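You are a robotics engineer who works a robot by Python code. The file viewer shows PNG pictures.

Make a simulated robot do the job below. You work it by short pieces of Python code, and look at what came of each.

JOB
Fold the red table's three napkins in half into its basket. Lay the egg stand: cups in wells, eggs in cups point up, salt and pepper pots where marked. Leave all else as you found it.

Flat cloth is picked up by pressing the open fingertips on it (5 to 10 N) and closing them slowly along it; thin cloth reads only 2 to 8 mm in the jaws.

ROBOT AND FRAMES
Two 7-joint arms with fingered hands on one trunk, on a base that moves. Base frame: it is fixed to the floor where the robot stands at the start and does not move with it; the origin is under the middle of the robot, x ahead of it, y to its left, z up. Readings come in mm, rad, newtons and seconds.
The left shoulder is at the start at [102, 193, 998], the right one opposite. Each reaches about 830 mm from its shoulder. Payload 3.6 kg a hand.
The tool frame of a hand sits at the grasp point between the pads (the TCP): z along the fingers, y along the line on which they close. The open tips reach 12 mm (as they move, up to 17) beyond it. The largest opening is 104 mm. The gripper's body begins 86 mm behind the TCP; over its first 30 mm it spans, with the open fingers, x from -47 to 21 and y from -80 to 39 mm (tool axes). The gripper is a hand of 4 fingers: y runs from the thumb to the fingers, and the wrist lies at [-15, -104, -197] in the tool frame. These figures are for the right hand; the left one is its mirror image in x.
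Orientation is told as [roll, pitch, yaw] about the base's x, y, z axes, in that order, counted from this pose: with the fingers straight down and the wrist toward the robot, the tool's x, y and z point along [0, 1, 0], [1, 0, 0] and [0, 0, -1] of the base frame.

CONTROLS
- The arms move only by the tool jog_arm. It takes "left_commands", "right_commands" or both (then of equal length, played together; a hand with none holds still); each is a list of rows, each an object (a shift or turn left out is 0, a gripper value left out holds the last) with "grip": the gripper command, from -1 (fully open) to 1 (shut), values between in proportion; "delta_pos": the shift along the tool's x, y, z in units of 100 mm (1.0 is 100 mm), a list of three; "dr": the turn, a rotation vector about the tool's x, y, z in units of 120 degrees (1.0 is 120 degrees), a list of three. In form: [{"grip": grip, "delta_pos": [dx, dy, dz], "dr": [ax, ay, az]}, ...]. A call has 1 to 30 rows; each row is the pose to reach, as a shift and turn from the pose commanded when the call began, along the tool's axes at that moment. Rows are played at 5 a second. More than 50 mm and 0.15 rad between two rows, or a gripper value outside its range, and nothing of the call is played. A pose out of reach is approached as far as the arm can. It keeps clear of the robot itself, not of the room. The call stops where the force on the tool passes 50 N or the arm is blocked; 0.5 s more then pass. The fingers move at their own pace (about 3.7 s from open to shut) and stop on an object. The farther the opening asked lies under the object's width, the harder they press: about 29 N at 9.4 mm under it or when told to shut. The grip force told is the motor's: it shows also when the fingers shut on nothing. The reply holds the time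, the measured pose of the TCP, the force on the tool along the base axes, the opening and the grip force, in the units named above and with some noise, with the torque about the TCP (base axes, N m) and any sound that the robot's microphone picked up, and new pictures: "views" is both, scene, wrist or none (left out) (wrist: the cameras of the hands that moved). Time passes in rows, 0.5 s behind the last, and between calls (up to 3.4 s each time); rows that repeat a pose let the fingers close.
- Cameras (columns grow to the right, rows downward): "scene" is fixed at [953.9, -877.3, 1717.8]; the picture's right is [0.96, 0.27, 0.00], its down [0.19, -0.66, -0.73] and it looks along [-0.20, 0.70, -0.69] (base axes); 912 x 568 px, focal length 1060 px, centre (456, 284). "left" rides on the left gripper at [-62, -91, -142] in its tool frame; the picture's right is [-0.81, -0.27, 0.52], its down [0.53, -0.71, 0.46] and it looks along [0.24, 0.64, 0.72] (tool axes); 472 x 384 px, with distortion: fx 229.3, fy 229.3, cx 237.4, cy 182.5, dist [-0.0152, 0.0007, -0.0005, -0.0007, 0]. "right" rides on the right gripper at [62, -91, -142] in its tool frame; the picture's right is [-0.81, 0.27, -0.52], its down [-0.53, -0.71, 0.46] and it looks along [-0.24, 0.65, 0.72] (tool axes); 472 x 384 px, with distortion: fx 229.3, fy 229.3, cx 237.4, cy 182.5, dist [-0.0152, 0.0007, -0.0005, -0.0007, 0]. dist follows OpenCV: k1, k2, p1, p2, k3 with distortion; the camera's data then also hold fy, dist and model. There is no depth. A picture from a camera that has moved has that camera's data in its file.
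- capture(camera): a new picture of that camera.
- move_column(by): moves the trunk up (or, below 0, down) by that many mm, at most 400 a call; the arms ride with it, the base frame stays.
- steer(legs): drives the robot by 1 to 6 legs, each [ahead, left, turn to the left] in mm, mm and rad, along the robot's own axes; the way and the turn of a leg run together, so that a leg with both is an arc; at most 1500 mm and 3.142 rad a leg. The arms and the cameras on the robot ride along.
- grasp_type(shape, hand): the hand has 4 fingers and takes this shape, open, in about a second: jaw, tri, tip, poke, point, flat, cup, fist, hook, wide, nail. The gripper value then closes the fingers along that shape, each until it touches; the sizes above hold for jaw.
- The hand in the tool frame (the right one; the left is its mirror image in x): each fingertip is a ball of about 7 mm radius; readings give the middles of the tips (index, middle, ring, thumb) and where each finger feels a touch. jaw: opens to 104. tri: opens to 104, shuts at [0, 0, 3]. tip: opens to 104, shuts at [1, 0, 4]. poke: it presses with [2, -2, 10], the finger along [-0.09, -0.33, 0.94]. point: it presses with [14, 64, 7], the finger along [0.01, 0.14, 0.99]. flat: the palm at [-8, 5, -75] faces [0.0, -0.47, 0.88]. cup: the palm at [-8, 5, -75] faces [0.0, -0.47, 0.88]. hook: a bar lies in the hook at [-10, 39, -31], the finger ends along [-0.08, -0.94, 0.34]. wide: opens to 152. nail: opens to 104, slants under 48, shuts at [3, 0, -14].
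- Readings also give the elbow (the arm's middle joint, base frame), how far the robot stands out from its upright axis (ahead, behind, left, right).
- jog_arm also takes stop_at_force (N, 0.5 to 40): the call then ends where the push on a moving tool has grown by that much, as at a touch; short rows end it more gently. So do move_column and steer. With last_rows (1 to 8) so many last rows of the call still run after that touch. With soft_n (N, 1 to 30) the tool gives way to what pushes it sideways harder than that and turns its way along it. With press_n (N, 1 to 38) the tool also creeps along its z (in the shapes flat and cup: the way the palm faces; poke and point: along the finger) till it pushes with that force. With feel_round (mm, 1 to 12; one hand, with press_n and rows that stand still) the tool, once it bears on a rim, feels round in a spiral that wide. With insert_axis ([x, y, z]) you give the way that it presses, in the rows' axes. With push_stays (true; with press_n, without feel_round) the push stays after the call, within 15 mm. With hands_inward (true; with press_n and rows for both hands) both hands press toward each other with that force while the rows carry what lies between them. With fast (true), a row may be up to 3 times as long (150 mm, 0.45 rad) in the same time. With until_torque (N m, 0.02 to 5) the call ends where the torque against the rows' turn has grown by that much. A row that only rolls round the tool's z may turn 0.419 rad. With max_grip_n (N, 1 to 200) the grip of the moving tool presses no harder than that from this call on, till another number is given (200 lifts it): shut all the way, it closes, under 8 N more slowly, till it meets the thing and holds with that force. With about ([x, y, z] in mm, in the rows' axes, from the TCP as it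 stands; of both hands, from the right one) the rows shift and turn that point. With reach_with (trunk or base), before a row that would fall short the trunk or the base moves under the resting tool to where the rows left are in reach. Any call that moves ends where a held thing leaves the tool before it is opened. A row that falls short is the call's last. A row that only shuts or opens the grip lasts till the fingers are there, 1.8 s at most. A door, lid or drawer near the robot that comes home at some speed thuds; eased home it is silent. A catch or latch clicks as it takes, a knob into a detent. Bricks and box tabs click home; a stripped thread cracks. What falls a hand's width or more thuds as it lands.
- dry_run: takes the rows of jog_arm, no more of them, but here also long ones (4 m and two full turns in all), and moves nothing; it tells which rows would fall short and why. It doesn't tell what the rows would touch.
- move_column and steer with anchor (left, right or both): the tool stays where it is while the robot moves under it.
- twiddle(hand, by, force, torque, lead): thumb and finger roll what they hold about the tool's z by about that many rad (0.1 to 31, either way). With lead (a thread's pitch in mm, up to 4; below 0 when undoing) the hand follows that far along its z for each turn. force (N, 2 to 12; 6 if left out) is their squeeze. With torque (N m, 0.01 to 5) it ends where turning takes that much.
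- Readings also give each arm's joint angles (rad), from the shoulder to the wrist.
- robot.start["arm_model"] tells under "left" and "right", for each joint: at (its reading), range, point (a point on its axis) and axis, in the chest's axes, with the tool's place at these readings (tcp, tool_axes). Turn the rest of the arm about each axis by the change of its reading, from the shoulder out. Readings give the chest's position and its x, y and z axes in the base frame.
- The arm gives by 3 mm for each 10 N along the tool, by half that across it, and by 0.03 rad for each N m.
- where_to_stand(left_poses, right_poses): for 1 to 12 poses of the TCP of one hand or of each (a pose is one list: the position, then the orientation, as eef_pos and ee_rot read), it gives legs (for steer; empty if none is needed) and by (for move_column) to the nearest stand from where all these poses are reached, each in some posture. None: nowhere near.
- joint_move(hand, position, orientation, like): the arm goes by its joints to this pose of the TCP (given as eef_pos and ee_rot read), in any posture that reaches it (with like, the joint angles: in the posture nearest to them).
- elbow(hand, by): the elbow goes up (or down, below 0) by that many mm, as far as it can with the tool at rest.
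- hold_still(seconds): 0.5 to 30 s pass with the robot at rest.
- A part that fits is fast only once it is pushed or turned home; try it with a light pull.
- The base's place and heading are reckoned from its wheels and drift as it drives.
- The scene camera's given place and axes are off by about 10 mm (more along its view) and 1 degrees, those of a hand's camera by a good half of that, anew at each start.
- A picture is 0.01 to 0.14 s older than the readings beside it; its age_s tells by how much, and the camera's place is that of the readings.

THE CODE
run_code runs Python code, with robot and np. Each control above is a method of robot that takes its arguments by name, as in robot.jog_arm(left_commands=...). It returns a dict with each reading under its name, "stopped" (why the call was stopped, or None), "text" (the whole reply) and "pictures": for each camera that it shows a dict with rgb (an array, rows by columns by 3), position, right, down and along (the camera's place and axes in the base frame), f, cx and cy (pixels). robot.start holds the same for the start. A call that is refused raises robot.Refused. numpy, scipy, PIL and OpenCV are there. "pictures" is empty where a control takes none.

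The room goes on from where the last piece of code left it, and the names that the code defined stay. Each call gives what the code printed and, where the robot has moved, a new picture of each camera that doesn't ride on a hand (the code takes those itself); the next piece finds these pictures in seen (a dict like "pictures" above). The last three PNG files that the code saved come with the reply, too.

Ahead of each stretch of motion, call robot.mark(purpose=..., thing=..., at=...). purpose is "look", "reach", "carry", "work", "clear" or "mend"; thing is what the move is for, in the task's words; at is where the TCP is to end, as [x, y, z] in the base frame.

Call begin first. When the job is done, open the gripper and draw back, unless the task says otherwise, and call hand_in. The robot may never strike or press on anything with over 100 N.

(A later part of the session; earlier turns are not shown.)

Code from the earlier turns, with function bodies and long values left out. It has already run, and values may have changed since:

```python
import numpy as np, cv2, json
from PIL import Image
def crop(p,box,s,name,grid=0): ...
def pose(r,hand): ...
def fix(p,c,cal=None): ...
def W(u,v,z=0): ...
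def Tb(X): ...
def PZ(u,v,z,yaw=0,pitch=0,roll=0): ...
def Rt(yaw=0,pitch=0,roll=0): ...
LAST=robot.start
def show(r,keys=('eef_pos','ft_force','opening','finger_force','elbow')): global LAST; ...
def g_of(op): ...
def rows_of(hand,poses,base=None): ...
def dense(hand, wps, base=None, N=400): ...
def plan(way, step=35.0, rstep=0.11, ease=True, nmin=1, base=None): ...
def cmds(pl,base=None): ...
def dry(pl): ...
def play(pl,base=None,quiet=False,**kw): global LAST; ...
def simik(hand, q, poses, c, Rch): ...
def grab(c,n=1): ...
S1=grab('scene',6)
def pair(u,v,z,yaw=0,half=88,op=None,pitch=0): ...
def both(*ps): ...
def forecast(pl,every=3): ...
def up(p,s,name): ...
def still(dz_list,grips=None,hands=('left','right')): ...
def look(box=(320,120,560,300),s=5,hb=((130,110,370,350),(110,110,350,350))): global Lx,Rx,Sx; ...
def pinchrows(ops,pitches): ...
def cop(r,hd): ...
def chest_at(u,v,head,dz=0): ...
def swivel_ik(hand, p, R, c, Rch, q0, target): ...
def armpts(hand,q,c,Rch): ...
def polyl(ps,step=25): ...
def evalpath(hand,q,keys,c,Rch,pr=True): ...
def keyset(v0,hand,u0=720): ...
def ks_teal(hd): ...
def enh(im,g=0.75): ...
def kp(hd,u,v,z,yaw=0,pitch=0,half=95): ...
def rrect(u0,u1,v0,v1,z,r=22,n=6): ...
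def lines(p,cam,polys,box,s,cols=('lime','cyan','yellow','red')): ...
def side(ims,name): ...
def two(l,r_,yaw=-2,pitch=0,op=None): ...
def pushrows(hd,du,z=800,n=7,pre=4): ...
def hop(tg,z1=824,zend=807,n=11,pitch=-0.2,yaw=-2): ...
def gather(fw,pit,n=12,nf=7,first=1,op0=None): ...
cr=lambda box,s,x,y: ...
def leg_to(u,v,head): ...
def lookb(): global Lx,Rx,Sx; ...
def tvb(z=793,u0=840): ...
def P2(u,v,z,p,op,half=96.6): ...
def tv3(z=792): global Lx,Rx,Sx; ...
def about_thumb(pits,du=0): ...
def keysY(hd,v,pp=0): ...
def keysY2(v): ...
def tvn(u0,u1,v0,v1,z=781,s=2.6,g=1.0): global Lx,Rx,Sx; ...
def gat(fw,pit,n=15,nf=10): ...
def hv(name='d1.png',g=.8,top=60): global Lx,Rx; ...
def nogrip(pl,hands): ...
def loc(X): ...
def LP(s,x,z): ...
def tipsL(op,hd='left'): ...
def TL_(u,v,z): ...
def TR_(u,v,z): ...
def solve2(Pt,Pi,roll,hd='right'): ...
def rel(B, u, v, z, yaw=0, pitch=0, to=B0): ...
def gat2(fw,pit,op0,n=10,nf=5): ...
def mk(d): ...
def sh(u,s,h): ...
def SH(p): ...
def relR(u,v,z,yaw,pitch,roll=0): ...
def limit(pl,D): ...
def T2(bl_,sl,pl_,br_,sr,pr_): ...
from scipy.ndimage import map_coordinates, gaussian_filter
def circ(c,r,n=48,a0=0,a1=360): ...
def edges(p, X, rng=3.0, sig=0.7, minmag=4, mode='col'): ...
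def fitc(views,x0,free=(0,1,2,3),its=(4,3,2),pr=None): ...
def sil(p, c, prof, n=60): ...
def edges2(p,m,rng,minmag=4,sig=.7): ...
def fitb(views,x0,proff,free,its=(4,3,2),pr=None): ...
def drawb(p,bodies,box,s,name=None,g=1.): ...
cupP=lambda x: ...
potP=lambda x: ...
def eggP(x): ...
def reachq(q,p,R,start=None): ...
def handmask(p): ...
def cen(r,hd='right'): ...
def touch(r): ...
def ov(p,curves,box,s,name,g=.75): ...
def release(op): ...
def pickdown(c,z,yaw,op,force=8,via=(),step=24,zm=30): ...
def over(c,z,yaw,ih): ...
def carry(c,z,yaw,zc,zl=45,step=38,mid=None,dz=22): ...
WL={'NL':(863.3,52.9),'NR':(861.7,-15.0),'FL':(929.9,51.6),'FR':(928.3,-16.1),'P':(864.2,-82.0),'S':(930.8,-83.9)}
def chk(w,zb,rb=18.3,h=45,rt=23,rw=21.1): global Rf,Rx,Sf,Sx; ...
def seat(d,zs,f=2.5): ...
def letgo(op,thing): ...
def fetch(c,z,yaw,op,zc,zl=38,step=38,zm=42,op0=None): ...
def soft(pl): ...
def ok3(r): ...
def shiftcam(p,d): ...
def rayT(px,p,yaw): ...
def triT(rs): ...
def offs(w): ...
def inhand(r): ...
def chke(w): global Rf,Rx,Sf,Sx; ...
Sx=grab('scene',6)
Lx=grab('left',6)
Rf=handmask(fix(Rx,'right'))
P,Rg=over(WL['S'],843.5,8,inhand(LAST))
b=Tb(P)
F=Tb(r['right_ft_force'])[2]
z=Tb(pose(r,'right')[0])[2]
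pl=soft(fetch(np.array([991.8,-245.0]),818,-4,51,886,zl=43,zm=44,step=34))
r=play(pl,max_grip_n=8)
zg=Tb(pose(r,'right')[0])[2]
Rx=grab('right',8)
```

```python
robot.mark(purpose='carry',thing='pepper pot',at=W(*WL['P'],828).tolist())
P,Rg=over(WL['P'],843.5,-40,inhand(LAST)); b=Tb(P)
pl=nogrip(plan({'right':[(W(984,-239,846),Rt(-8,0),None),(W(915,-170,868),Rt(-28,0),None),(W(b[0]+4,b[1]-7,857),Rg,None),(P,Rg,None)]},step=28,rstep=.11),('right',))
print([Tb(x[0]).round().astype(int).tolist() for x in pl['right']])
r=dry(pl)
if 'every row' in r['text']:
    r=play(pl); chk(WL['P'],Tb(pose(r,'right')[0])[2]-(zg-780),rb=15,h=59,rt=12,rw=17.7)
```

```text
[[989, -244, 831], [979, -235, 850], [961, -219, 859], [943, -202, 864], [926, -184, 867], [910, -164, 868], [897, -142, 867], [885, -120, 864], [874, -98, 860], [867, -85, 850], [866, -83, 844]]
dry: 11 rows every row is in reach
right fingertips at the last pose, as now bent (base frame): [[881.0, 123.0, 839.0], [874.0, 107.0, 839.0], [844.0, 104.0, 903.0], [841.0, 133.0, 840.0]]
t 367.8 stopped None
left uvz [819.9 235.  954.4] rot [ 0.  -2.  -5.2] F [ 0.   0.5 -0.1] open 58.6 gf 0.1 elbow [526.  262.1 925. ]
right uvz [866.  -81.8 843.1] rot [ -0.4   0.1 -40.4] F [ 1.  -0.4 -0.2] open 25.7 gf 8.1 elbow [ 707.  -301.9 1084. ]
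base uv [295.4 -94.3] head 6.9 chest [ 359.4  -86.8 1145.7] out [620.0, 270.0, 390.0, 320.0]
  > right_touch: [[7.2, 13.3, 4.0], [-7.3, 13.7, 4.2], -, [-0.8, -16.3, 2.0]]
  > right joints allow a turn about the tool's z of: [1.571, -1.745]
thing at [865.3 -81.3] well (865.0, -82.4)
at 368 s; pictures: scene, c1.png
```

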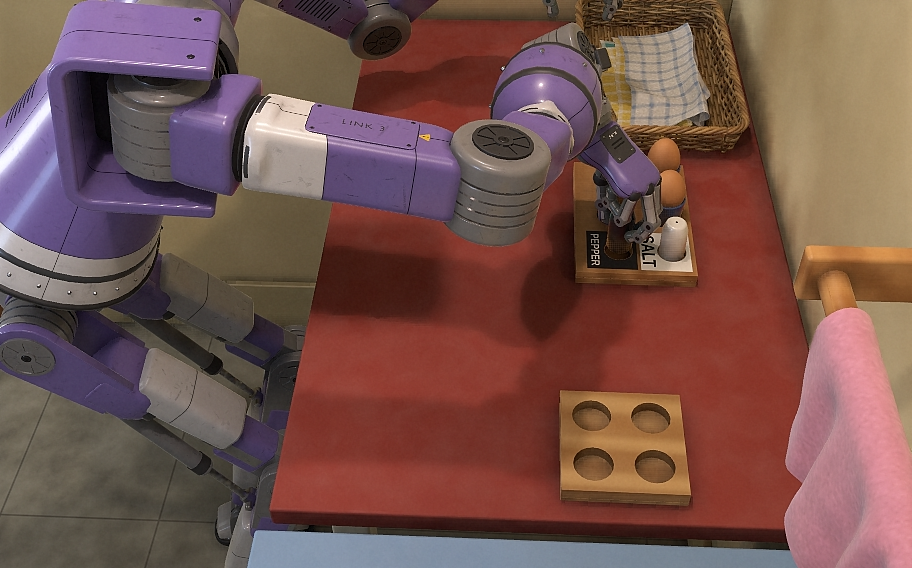

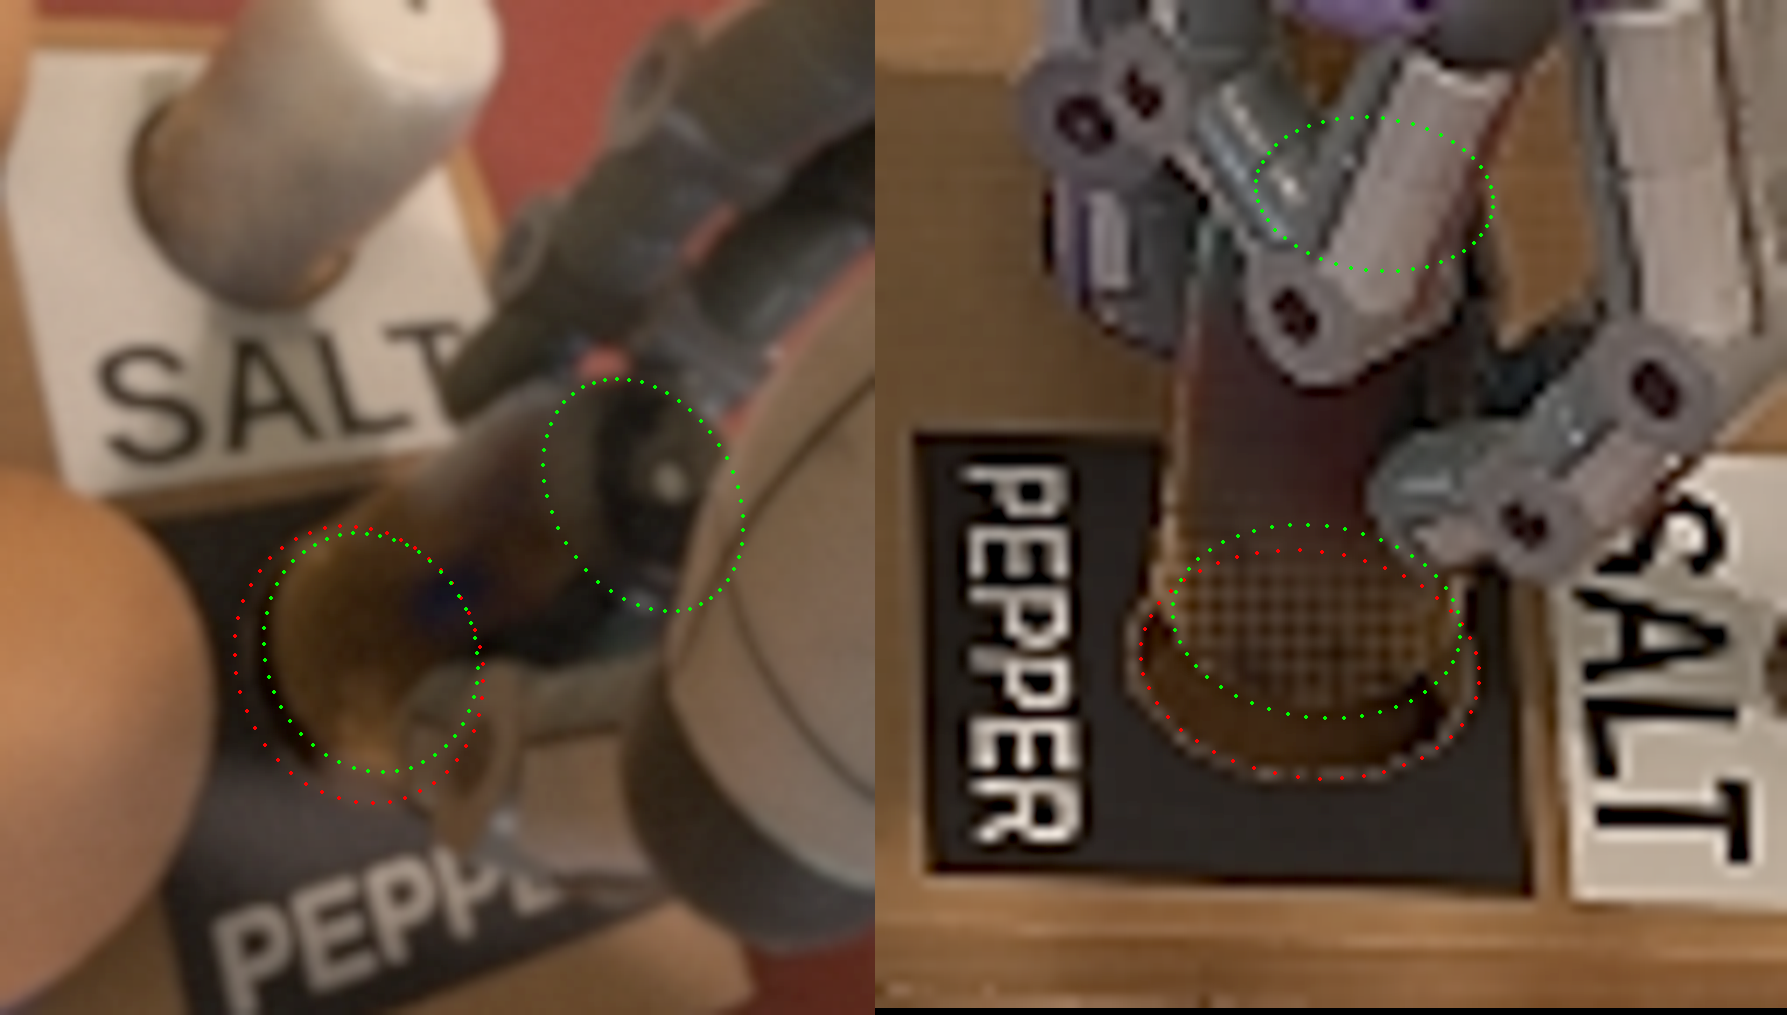

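```python
r=seat((-.3,-1.2),(839.5,835.5,832,829.5,827.5,826),f=2)
F=Tb(r['right_ft_force'])[2]; z=Tb(pose(r,'right')[0])[2]; print('seat',z-zg,F)
assert z-zg<11.5,(z,F)
letgo(47,'pepper pot')
a=Tb(pose(LAST,'right')[0])
robot.mark(purpose='clear',thing='egg stand',at=W(715,-190,955).tolist())
way={'right':[(W(a[0]-1,a[1]-1,a[2]+46),Rt(-40,0),g_of(47)),(W(835,-115,915),Rt(-34,0),g_of(60)),(W(715,-200,950),Rt(-15,0),g_of(92))],
     'left':[(W(812,233,955),Rt(-5,-2),g_of(62)),(W(785,222,957),Rt(-7,-2),g_of(72)),(W(715,185,960),Rt(-12,-2),g_of(92))]}
pl=plan(way,step=30,rstep=.1)
print([Tb(x[0]).round().astype(int).tolist() for x in pl['right']]); r=dry(pl); forecast(pl,3)
```

```text
t 369.8 stopped stopped in row 6 (right hand): the force on the tool changed by as much as was asked; the commanded pose now lies on the row's line, as far along as the tool got
left uvz [819.8 235.  954.3] rot [ 0.  -2.  -5.2] F [-0.1  0.6 -0.2] open 58.6 gf 0.0 elbow [526.  262.1 925. ]
right uvz [866.4 -83.4 827.2] rot [ -0.2   0.2 -40.2] F [ 0.9 -0.4  0.6] open 26.2 gf 8.1 elbow [ 705.  -301.5 1076. ]
base uv [295.4 -94.3] head 6.9 chest [ 359.4  -86.8 1145.7] out [620.0, 270.0, 390.0, 320.0]
  > right_touch: [[5.7, 13.8, 3.6], [-6.3, 14.0, 3.9], -, [-0.7, -17.5, 3.2]]
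  > right joints allow a turn about the tool's z of: [1.396, -1.745]
  > stopped in row 6 (right hand): the force on the tool changed by as much as was asked; the commanded pose now lies on the row's line, as far along as the tool got
seat 9.5 0.6
[[866, -83, 842], [865, -84, 869], [857, -93, 893], [842, -108, 910], [824, -125, 922], [804, -140, 931], [783, -156, 939], [761, -171, 945], [738, -186, 949], [722, -196, 950], [715, -200, 950]]
dry: 11 rows right hand would fall short: row 10, 11 (row 10: joint 4 at its end (1 is at the shoulder); short by 5.0 mm and 0.017 rad; the last pose is in reach with the trunk moved by 100.0 mm; with reach_with the robot looks for a place from which the rows are in reach)
left fingertips at the last pose, as now bent (base frame): [[688.0, 342.0, 957.0], [689.0, 359.0, 957.0], [688.0, 376.0, 961.0], [615.0, 347.0, 956.0]]
right fingertips at the last pose, as now bent (base frame): [[771.0, -19.0, 945.0], [772.0, -36.0, 945.0], [733.0, -52.0, 1005.0], [710.0, -27.0, 946.0]]
right elbow [[706, -304, 1084], [704, -346, 1119], [680, -414, 1135], [645, -470, 1141], [640, -476, 1141]] err 18.5 q [2.12, 0.9, -1.54, 2.51, -2.12, 1.86, -1.2]
left elbow [[525, 262, 924], [513, 263, 915], [498, 260, 903], [477, 278, 903], [475, 279, 904]] err 0.2 q [0.97, 0.52, 0.11, 2.37, 0.83, -2.01, 0.18]
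at 371 s; pictures: scene
```

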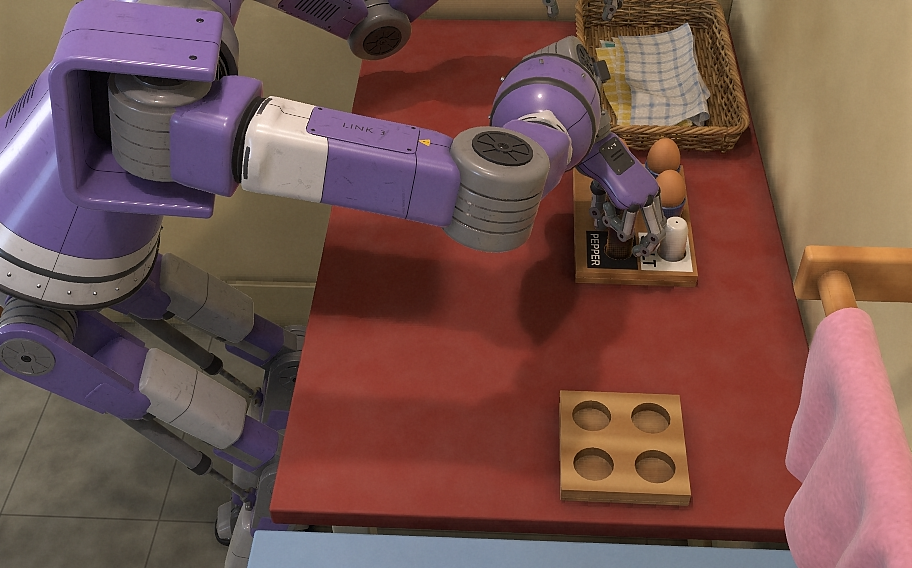

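```python
robot.mark(purpose='clear',thing='egg stand',at=W(750,-190,940).tolist())
way={'right':[(W(a[0]-1,a[1]-1,a[2]+46),Rt(-40,0),g_of(47)),(W(835,-118,913),Rt(-32,0),g_of(60)),(W(750,-190,938),Rt(-10,0),g_of(92))],
     'left':[(W(814,233,954),Rt(-5,-2),g_of(62)),(W(792,224,953),Rt(-7,-2),g_of(72)),(W(745,195,950),Rt(-12,-2),g_of(92))]}
pl=plan(way,step=28,rstep=.1); r=dry(pl)
assert 'every row' in r['text']
r=play(pl)
Sx=grab('scene',8); Lx=grab('left',6); Rx=grab('right',6)
enh(crop(Sx,(550,0,800,300),5,None),.9).save('c1.png')
side([enh(crop(Lx,(150,0,472,300),3,None),.8),enh(crop(Rx,(0,0,300,300),3,None),.8)],'c2.png')
d=np.abs(gaussian_filter(Sx['rgb'].astype(float),(1,1,0))-gaussian_filter(S1['rgb'].astype(float),(1,1,0))).max(2)
side([Image.fromarray(S1['rgb']),Image.fromarray(Sx['rgb'])],'c3.png')
```

```text
dry: 10 rows every row is in reach
left fingertips at the last pose, as now bent (base frame): [[715.0, 359.0, 947.0], [715.0, 376.0, 947.0], [715.0, 393.0, 951.0], [642.0, 364.0, 946.0]]
right fingertips at the last pose, as now bent (base frame): [[802.0, 1.0, 933.0], [804.0, -15.0, 933.0], [767.0, -35.0, 993.0], [742.0, -11.0, 934.0]]
t 373.9 stopped None
left uvz [745.3 195.1 950.1] rot [ -0.   -2.1 -11.6] F [ 0.1  0.6 -0.2] open 92.9 gf 0.1 elbow [457.  330.2 941. ]
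right uvz [ 749.5 -190.3  937.6] rot [ -0.   -0.3 -10. ] F [ 0.9 -0.6  0.6] open 93.7 gf 0.0 elbow [ 639.6 -475.  1163. ]
base uv [295.3 -94.3] head 6.9 chest [ 359.4  -86.8 1145.5] out [550.0, 270.0, 480.0, 480.0]
  > left joints allow a turn about the tool's z of: [3.491, -2.269]
  > right joints allow a turn about the tool's z of: [4.887, -1.222]
at 374 s; pictures: scene, c1.png, c2.png, c3.png
```

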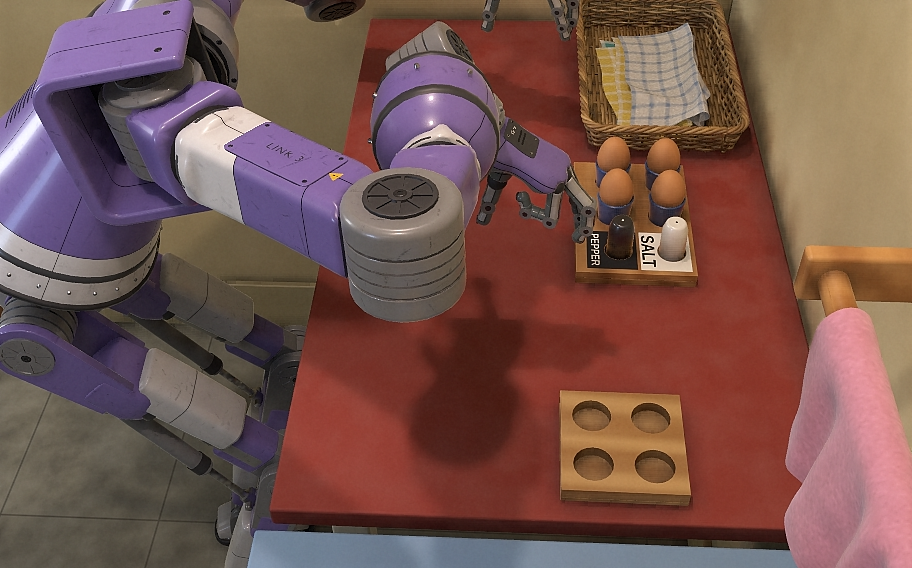

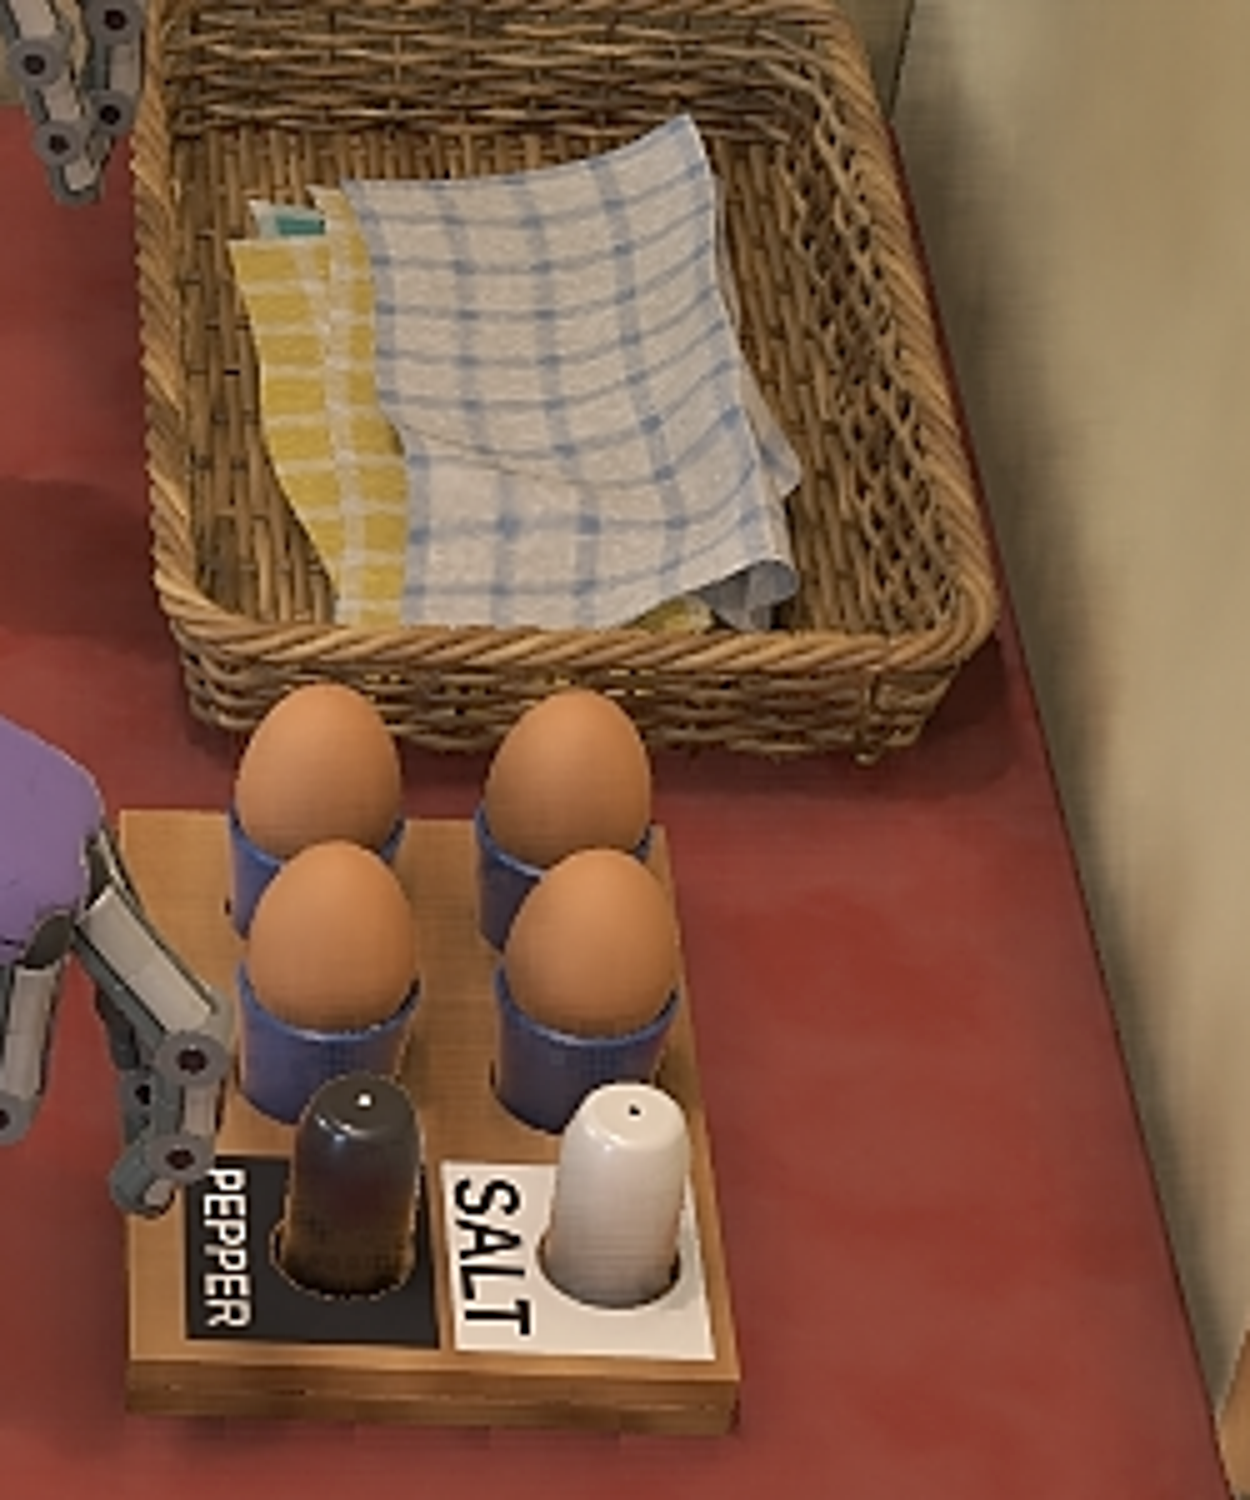

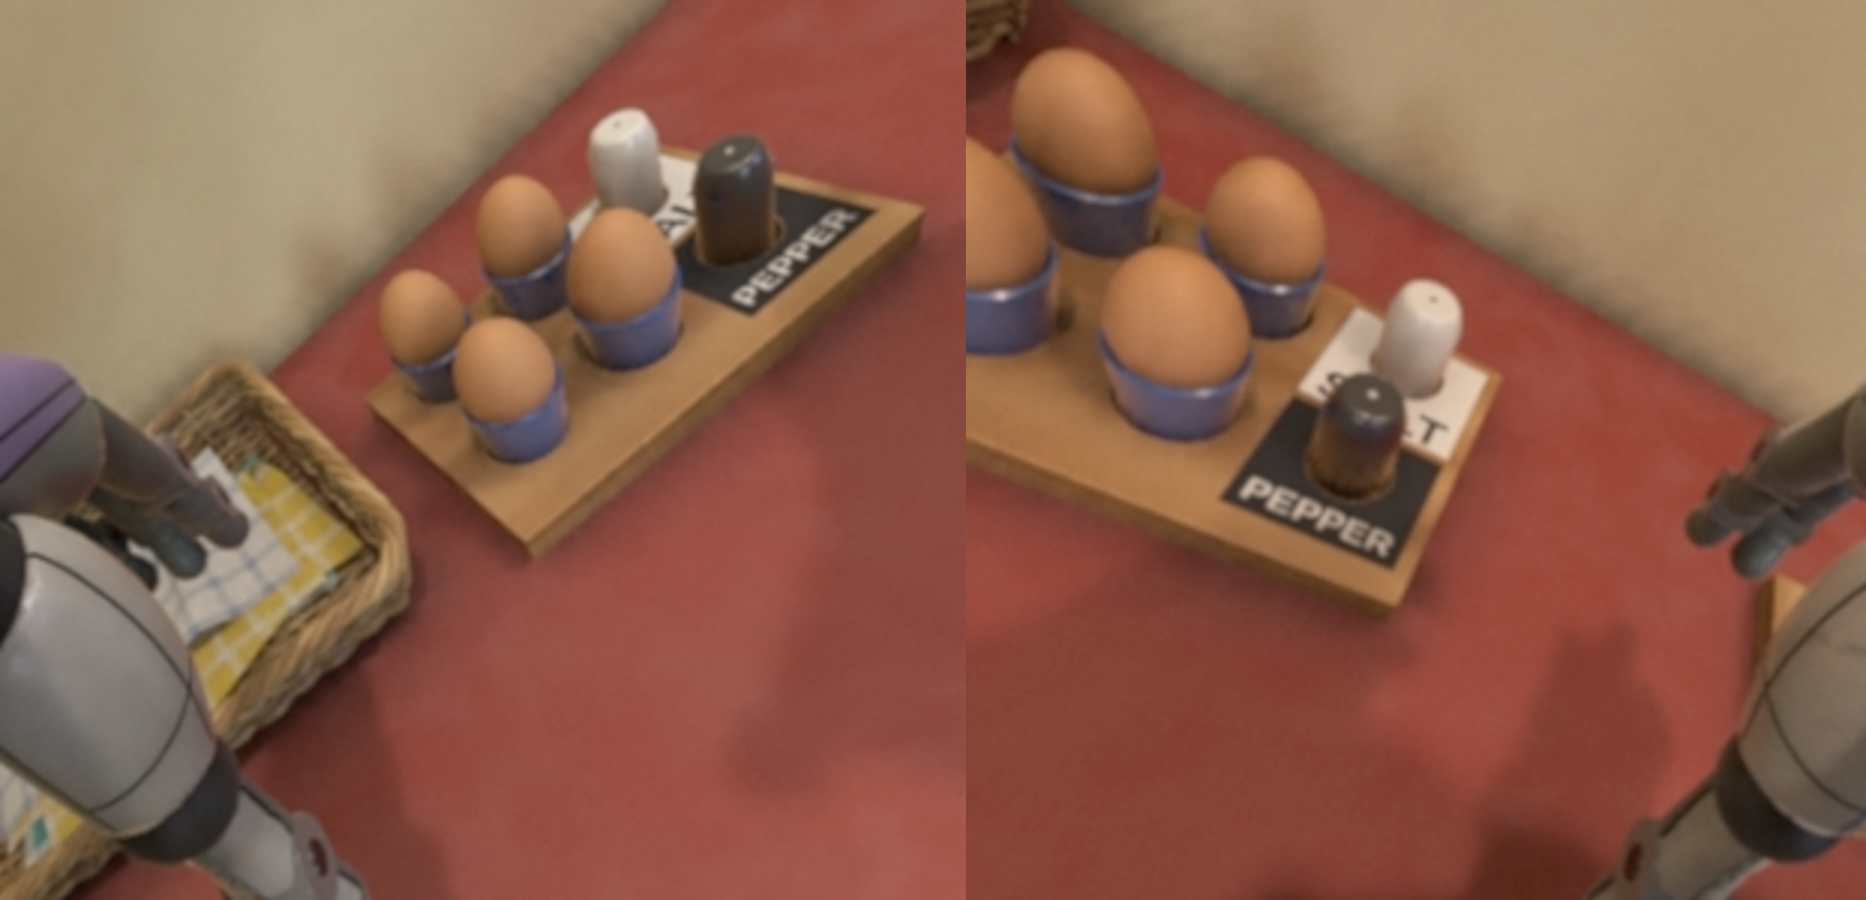

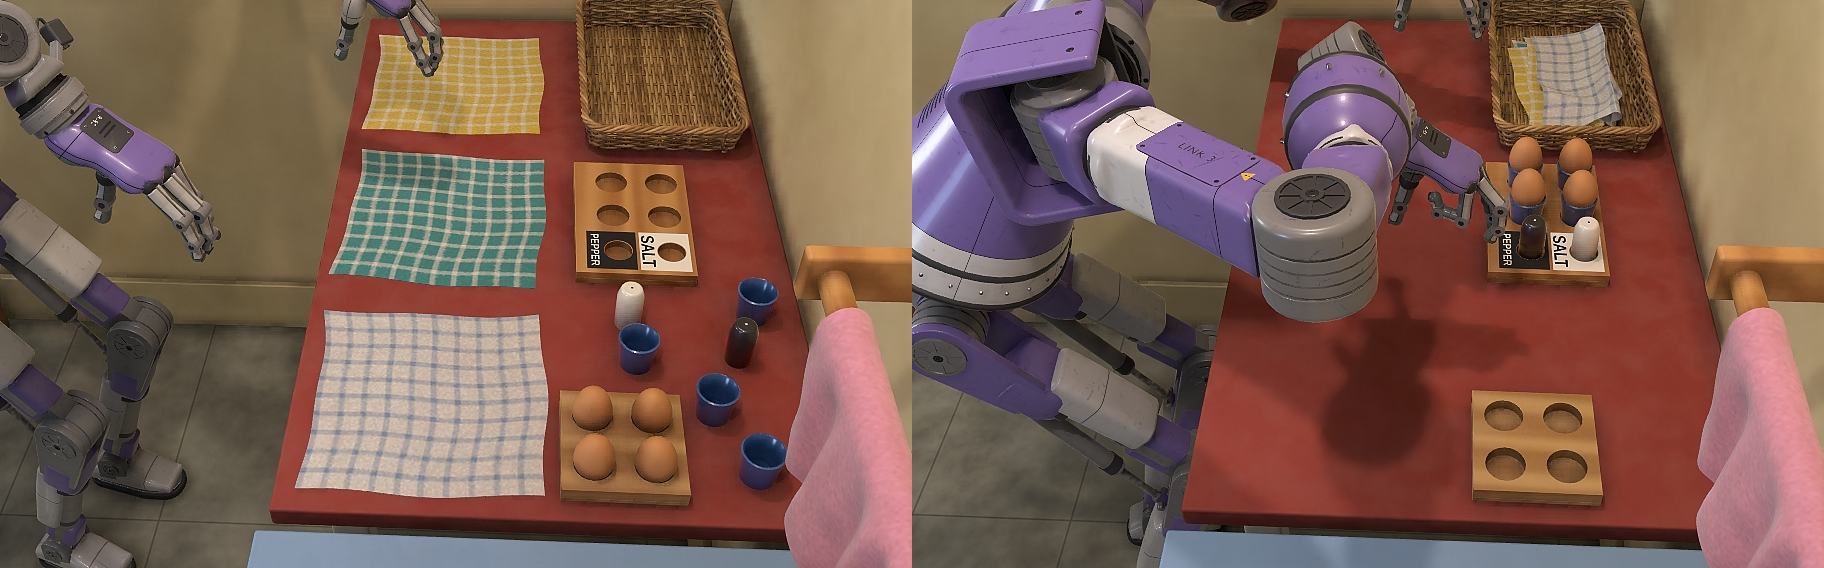

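```python
from PIL import Image
r = robot.capture(camera="scene")
im = Image.fromarray(r["pictures"]["scene"]["rgb"])
im.resize((1824,1136), Image.LANCZOS).save("final_scene.png")
for c in ("left","right"):
    rr = robot.capture(camera=c)
    Image.fromarray(rr["pictures"][c]["rgb"]).resize((1180,960), Image.LANCZOS).save(f"final_{c}.png")
print(r["text"][:1500])
```

```text
taken
at 374 s; pictures: final_scene.png, final_left.png, final_right.png
```

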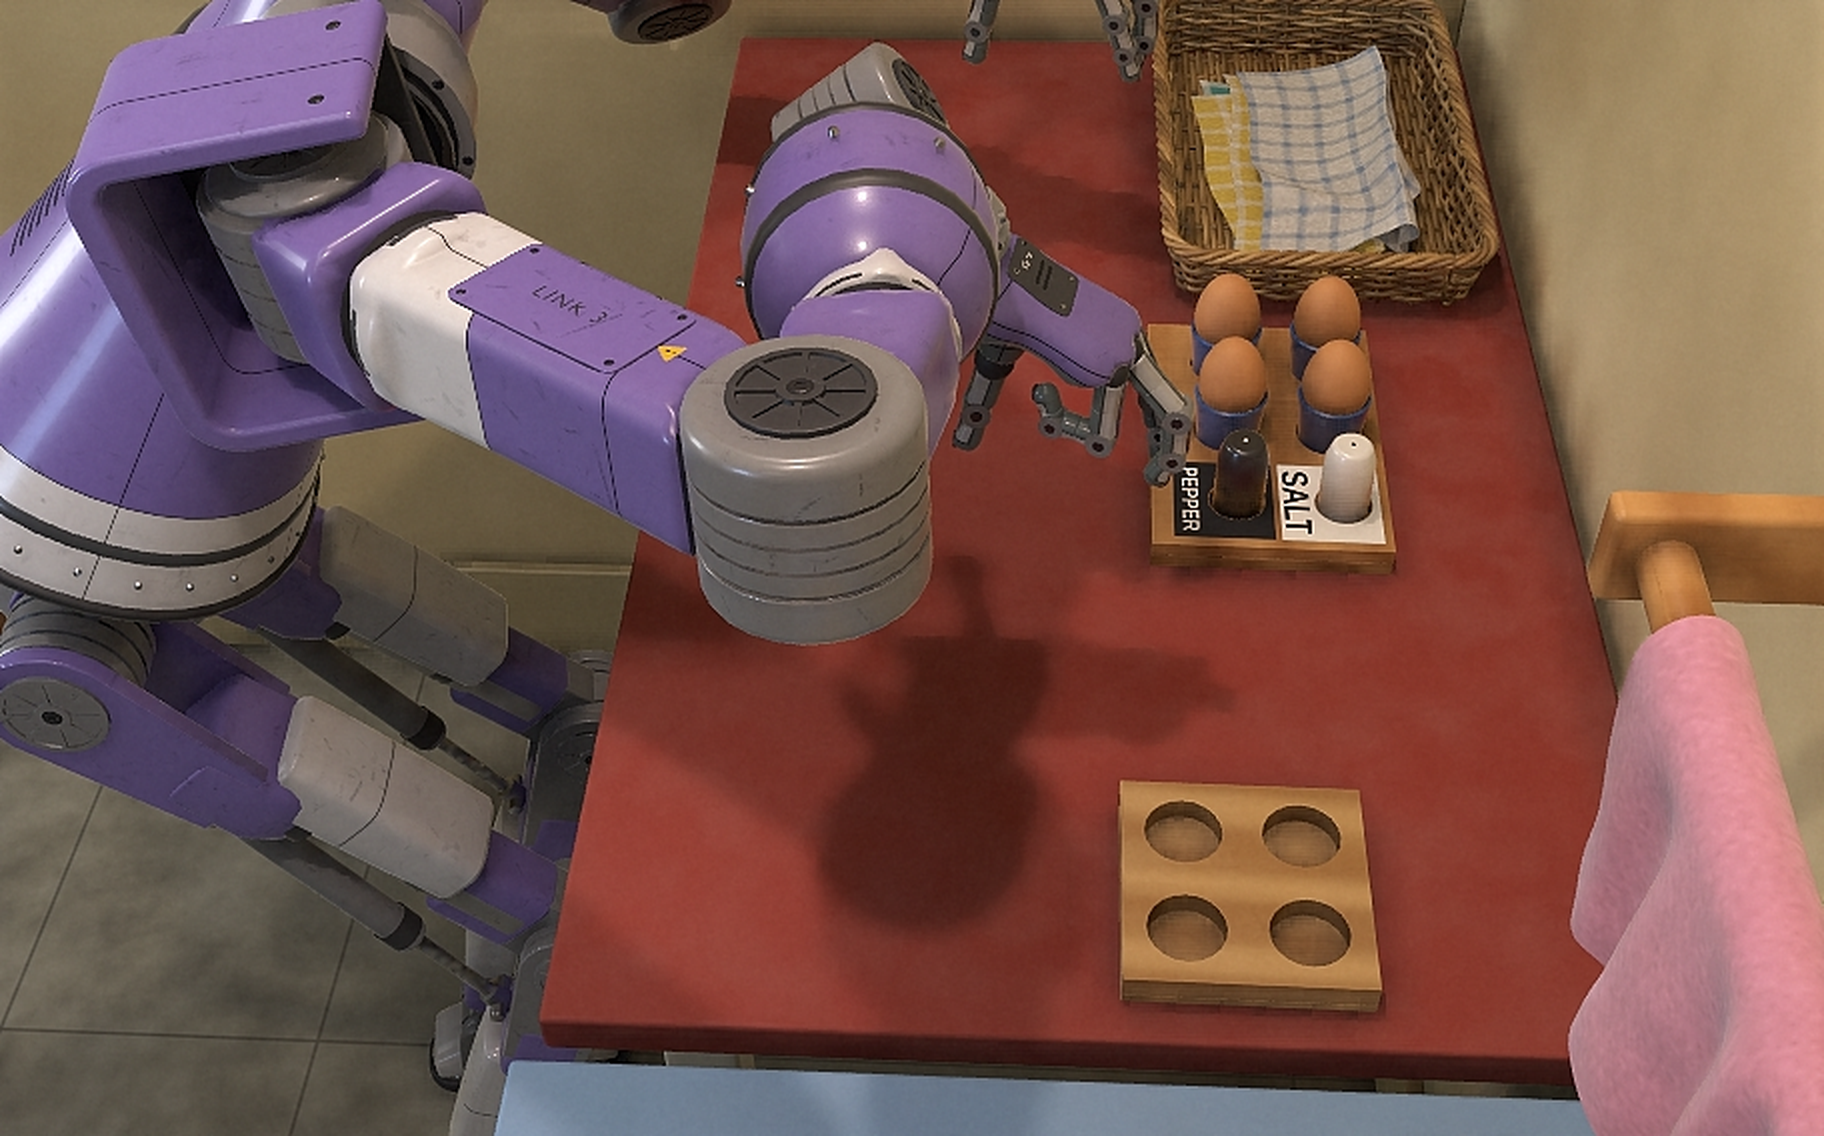

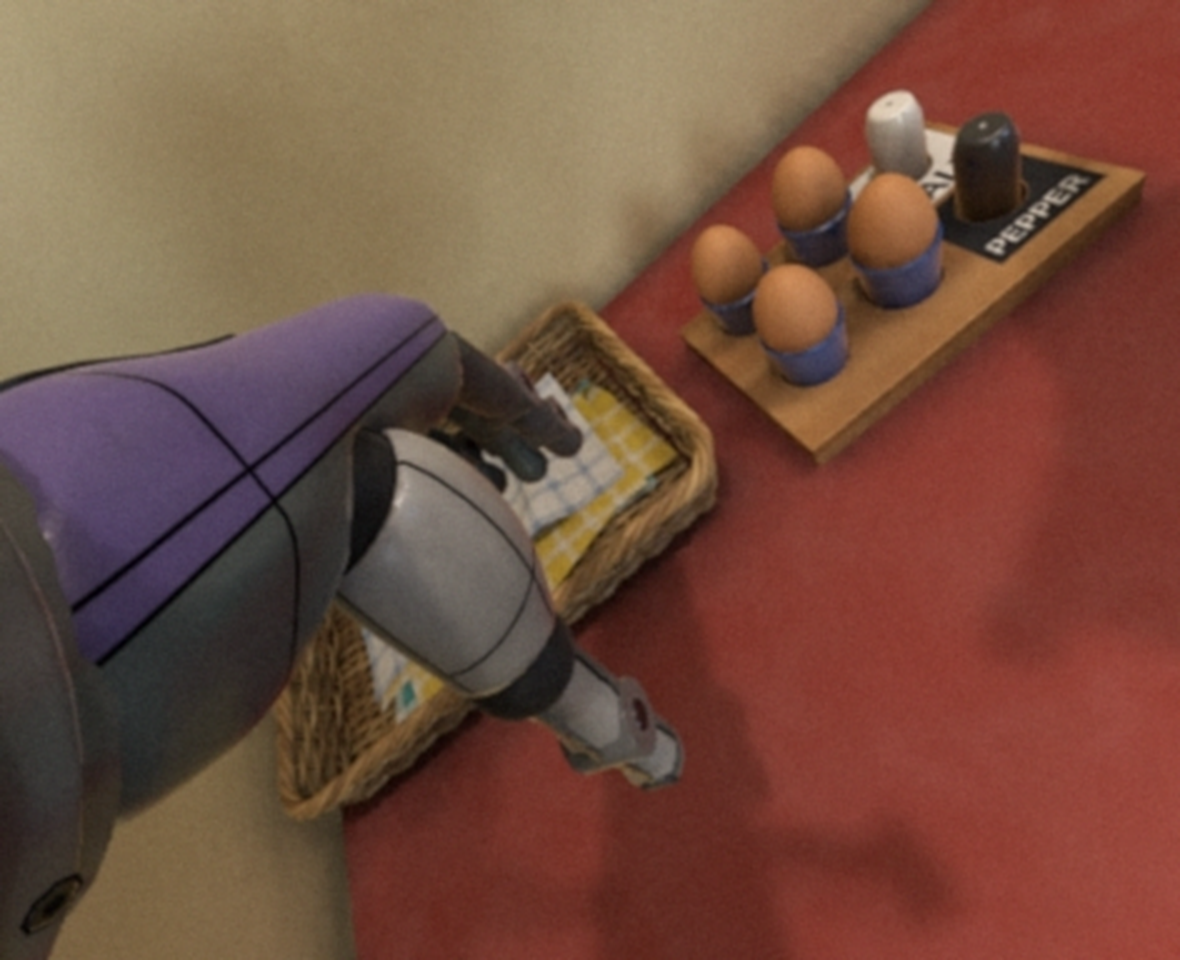

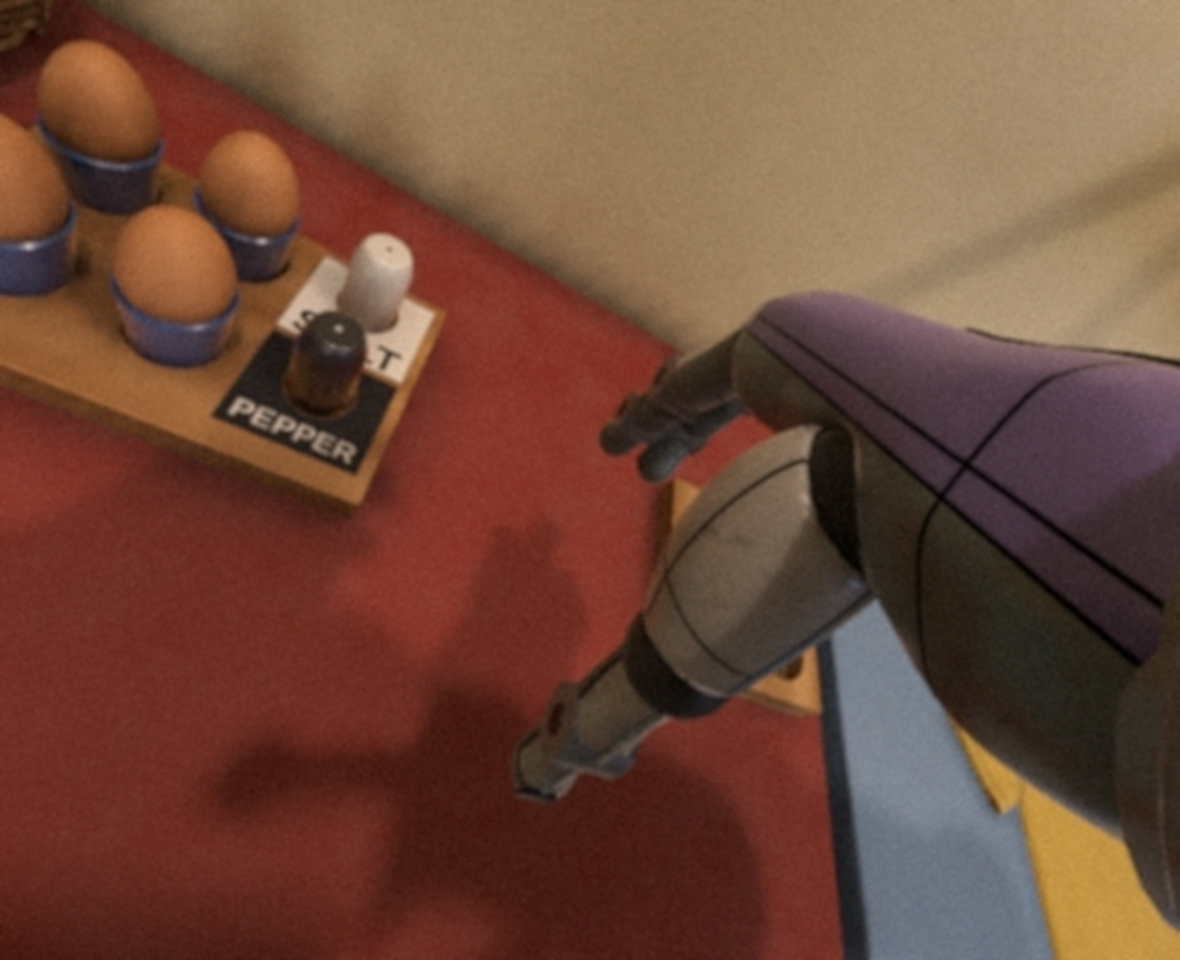

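Request:
hand_in()

```text
Handed in.
```

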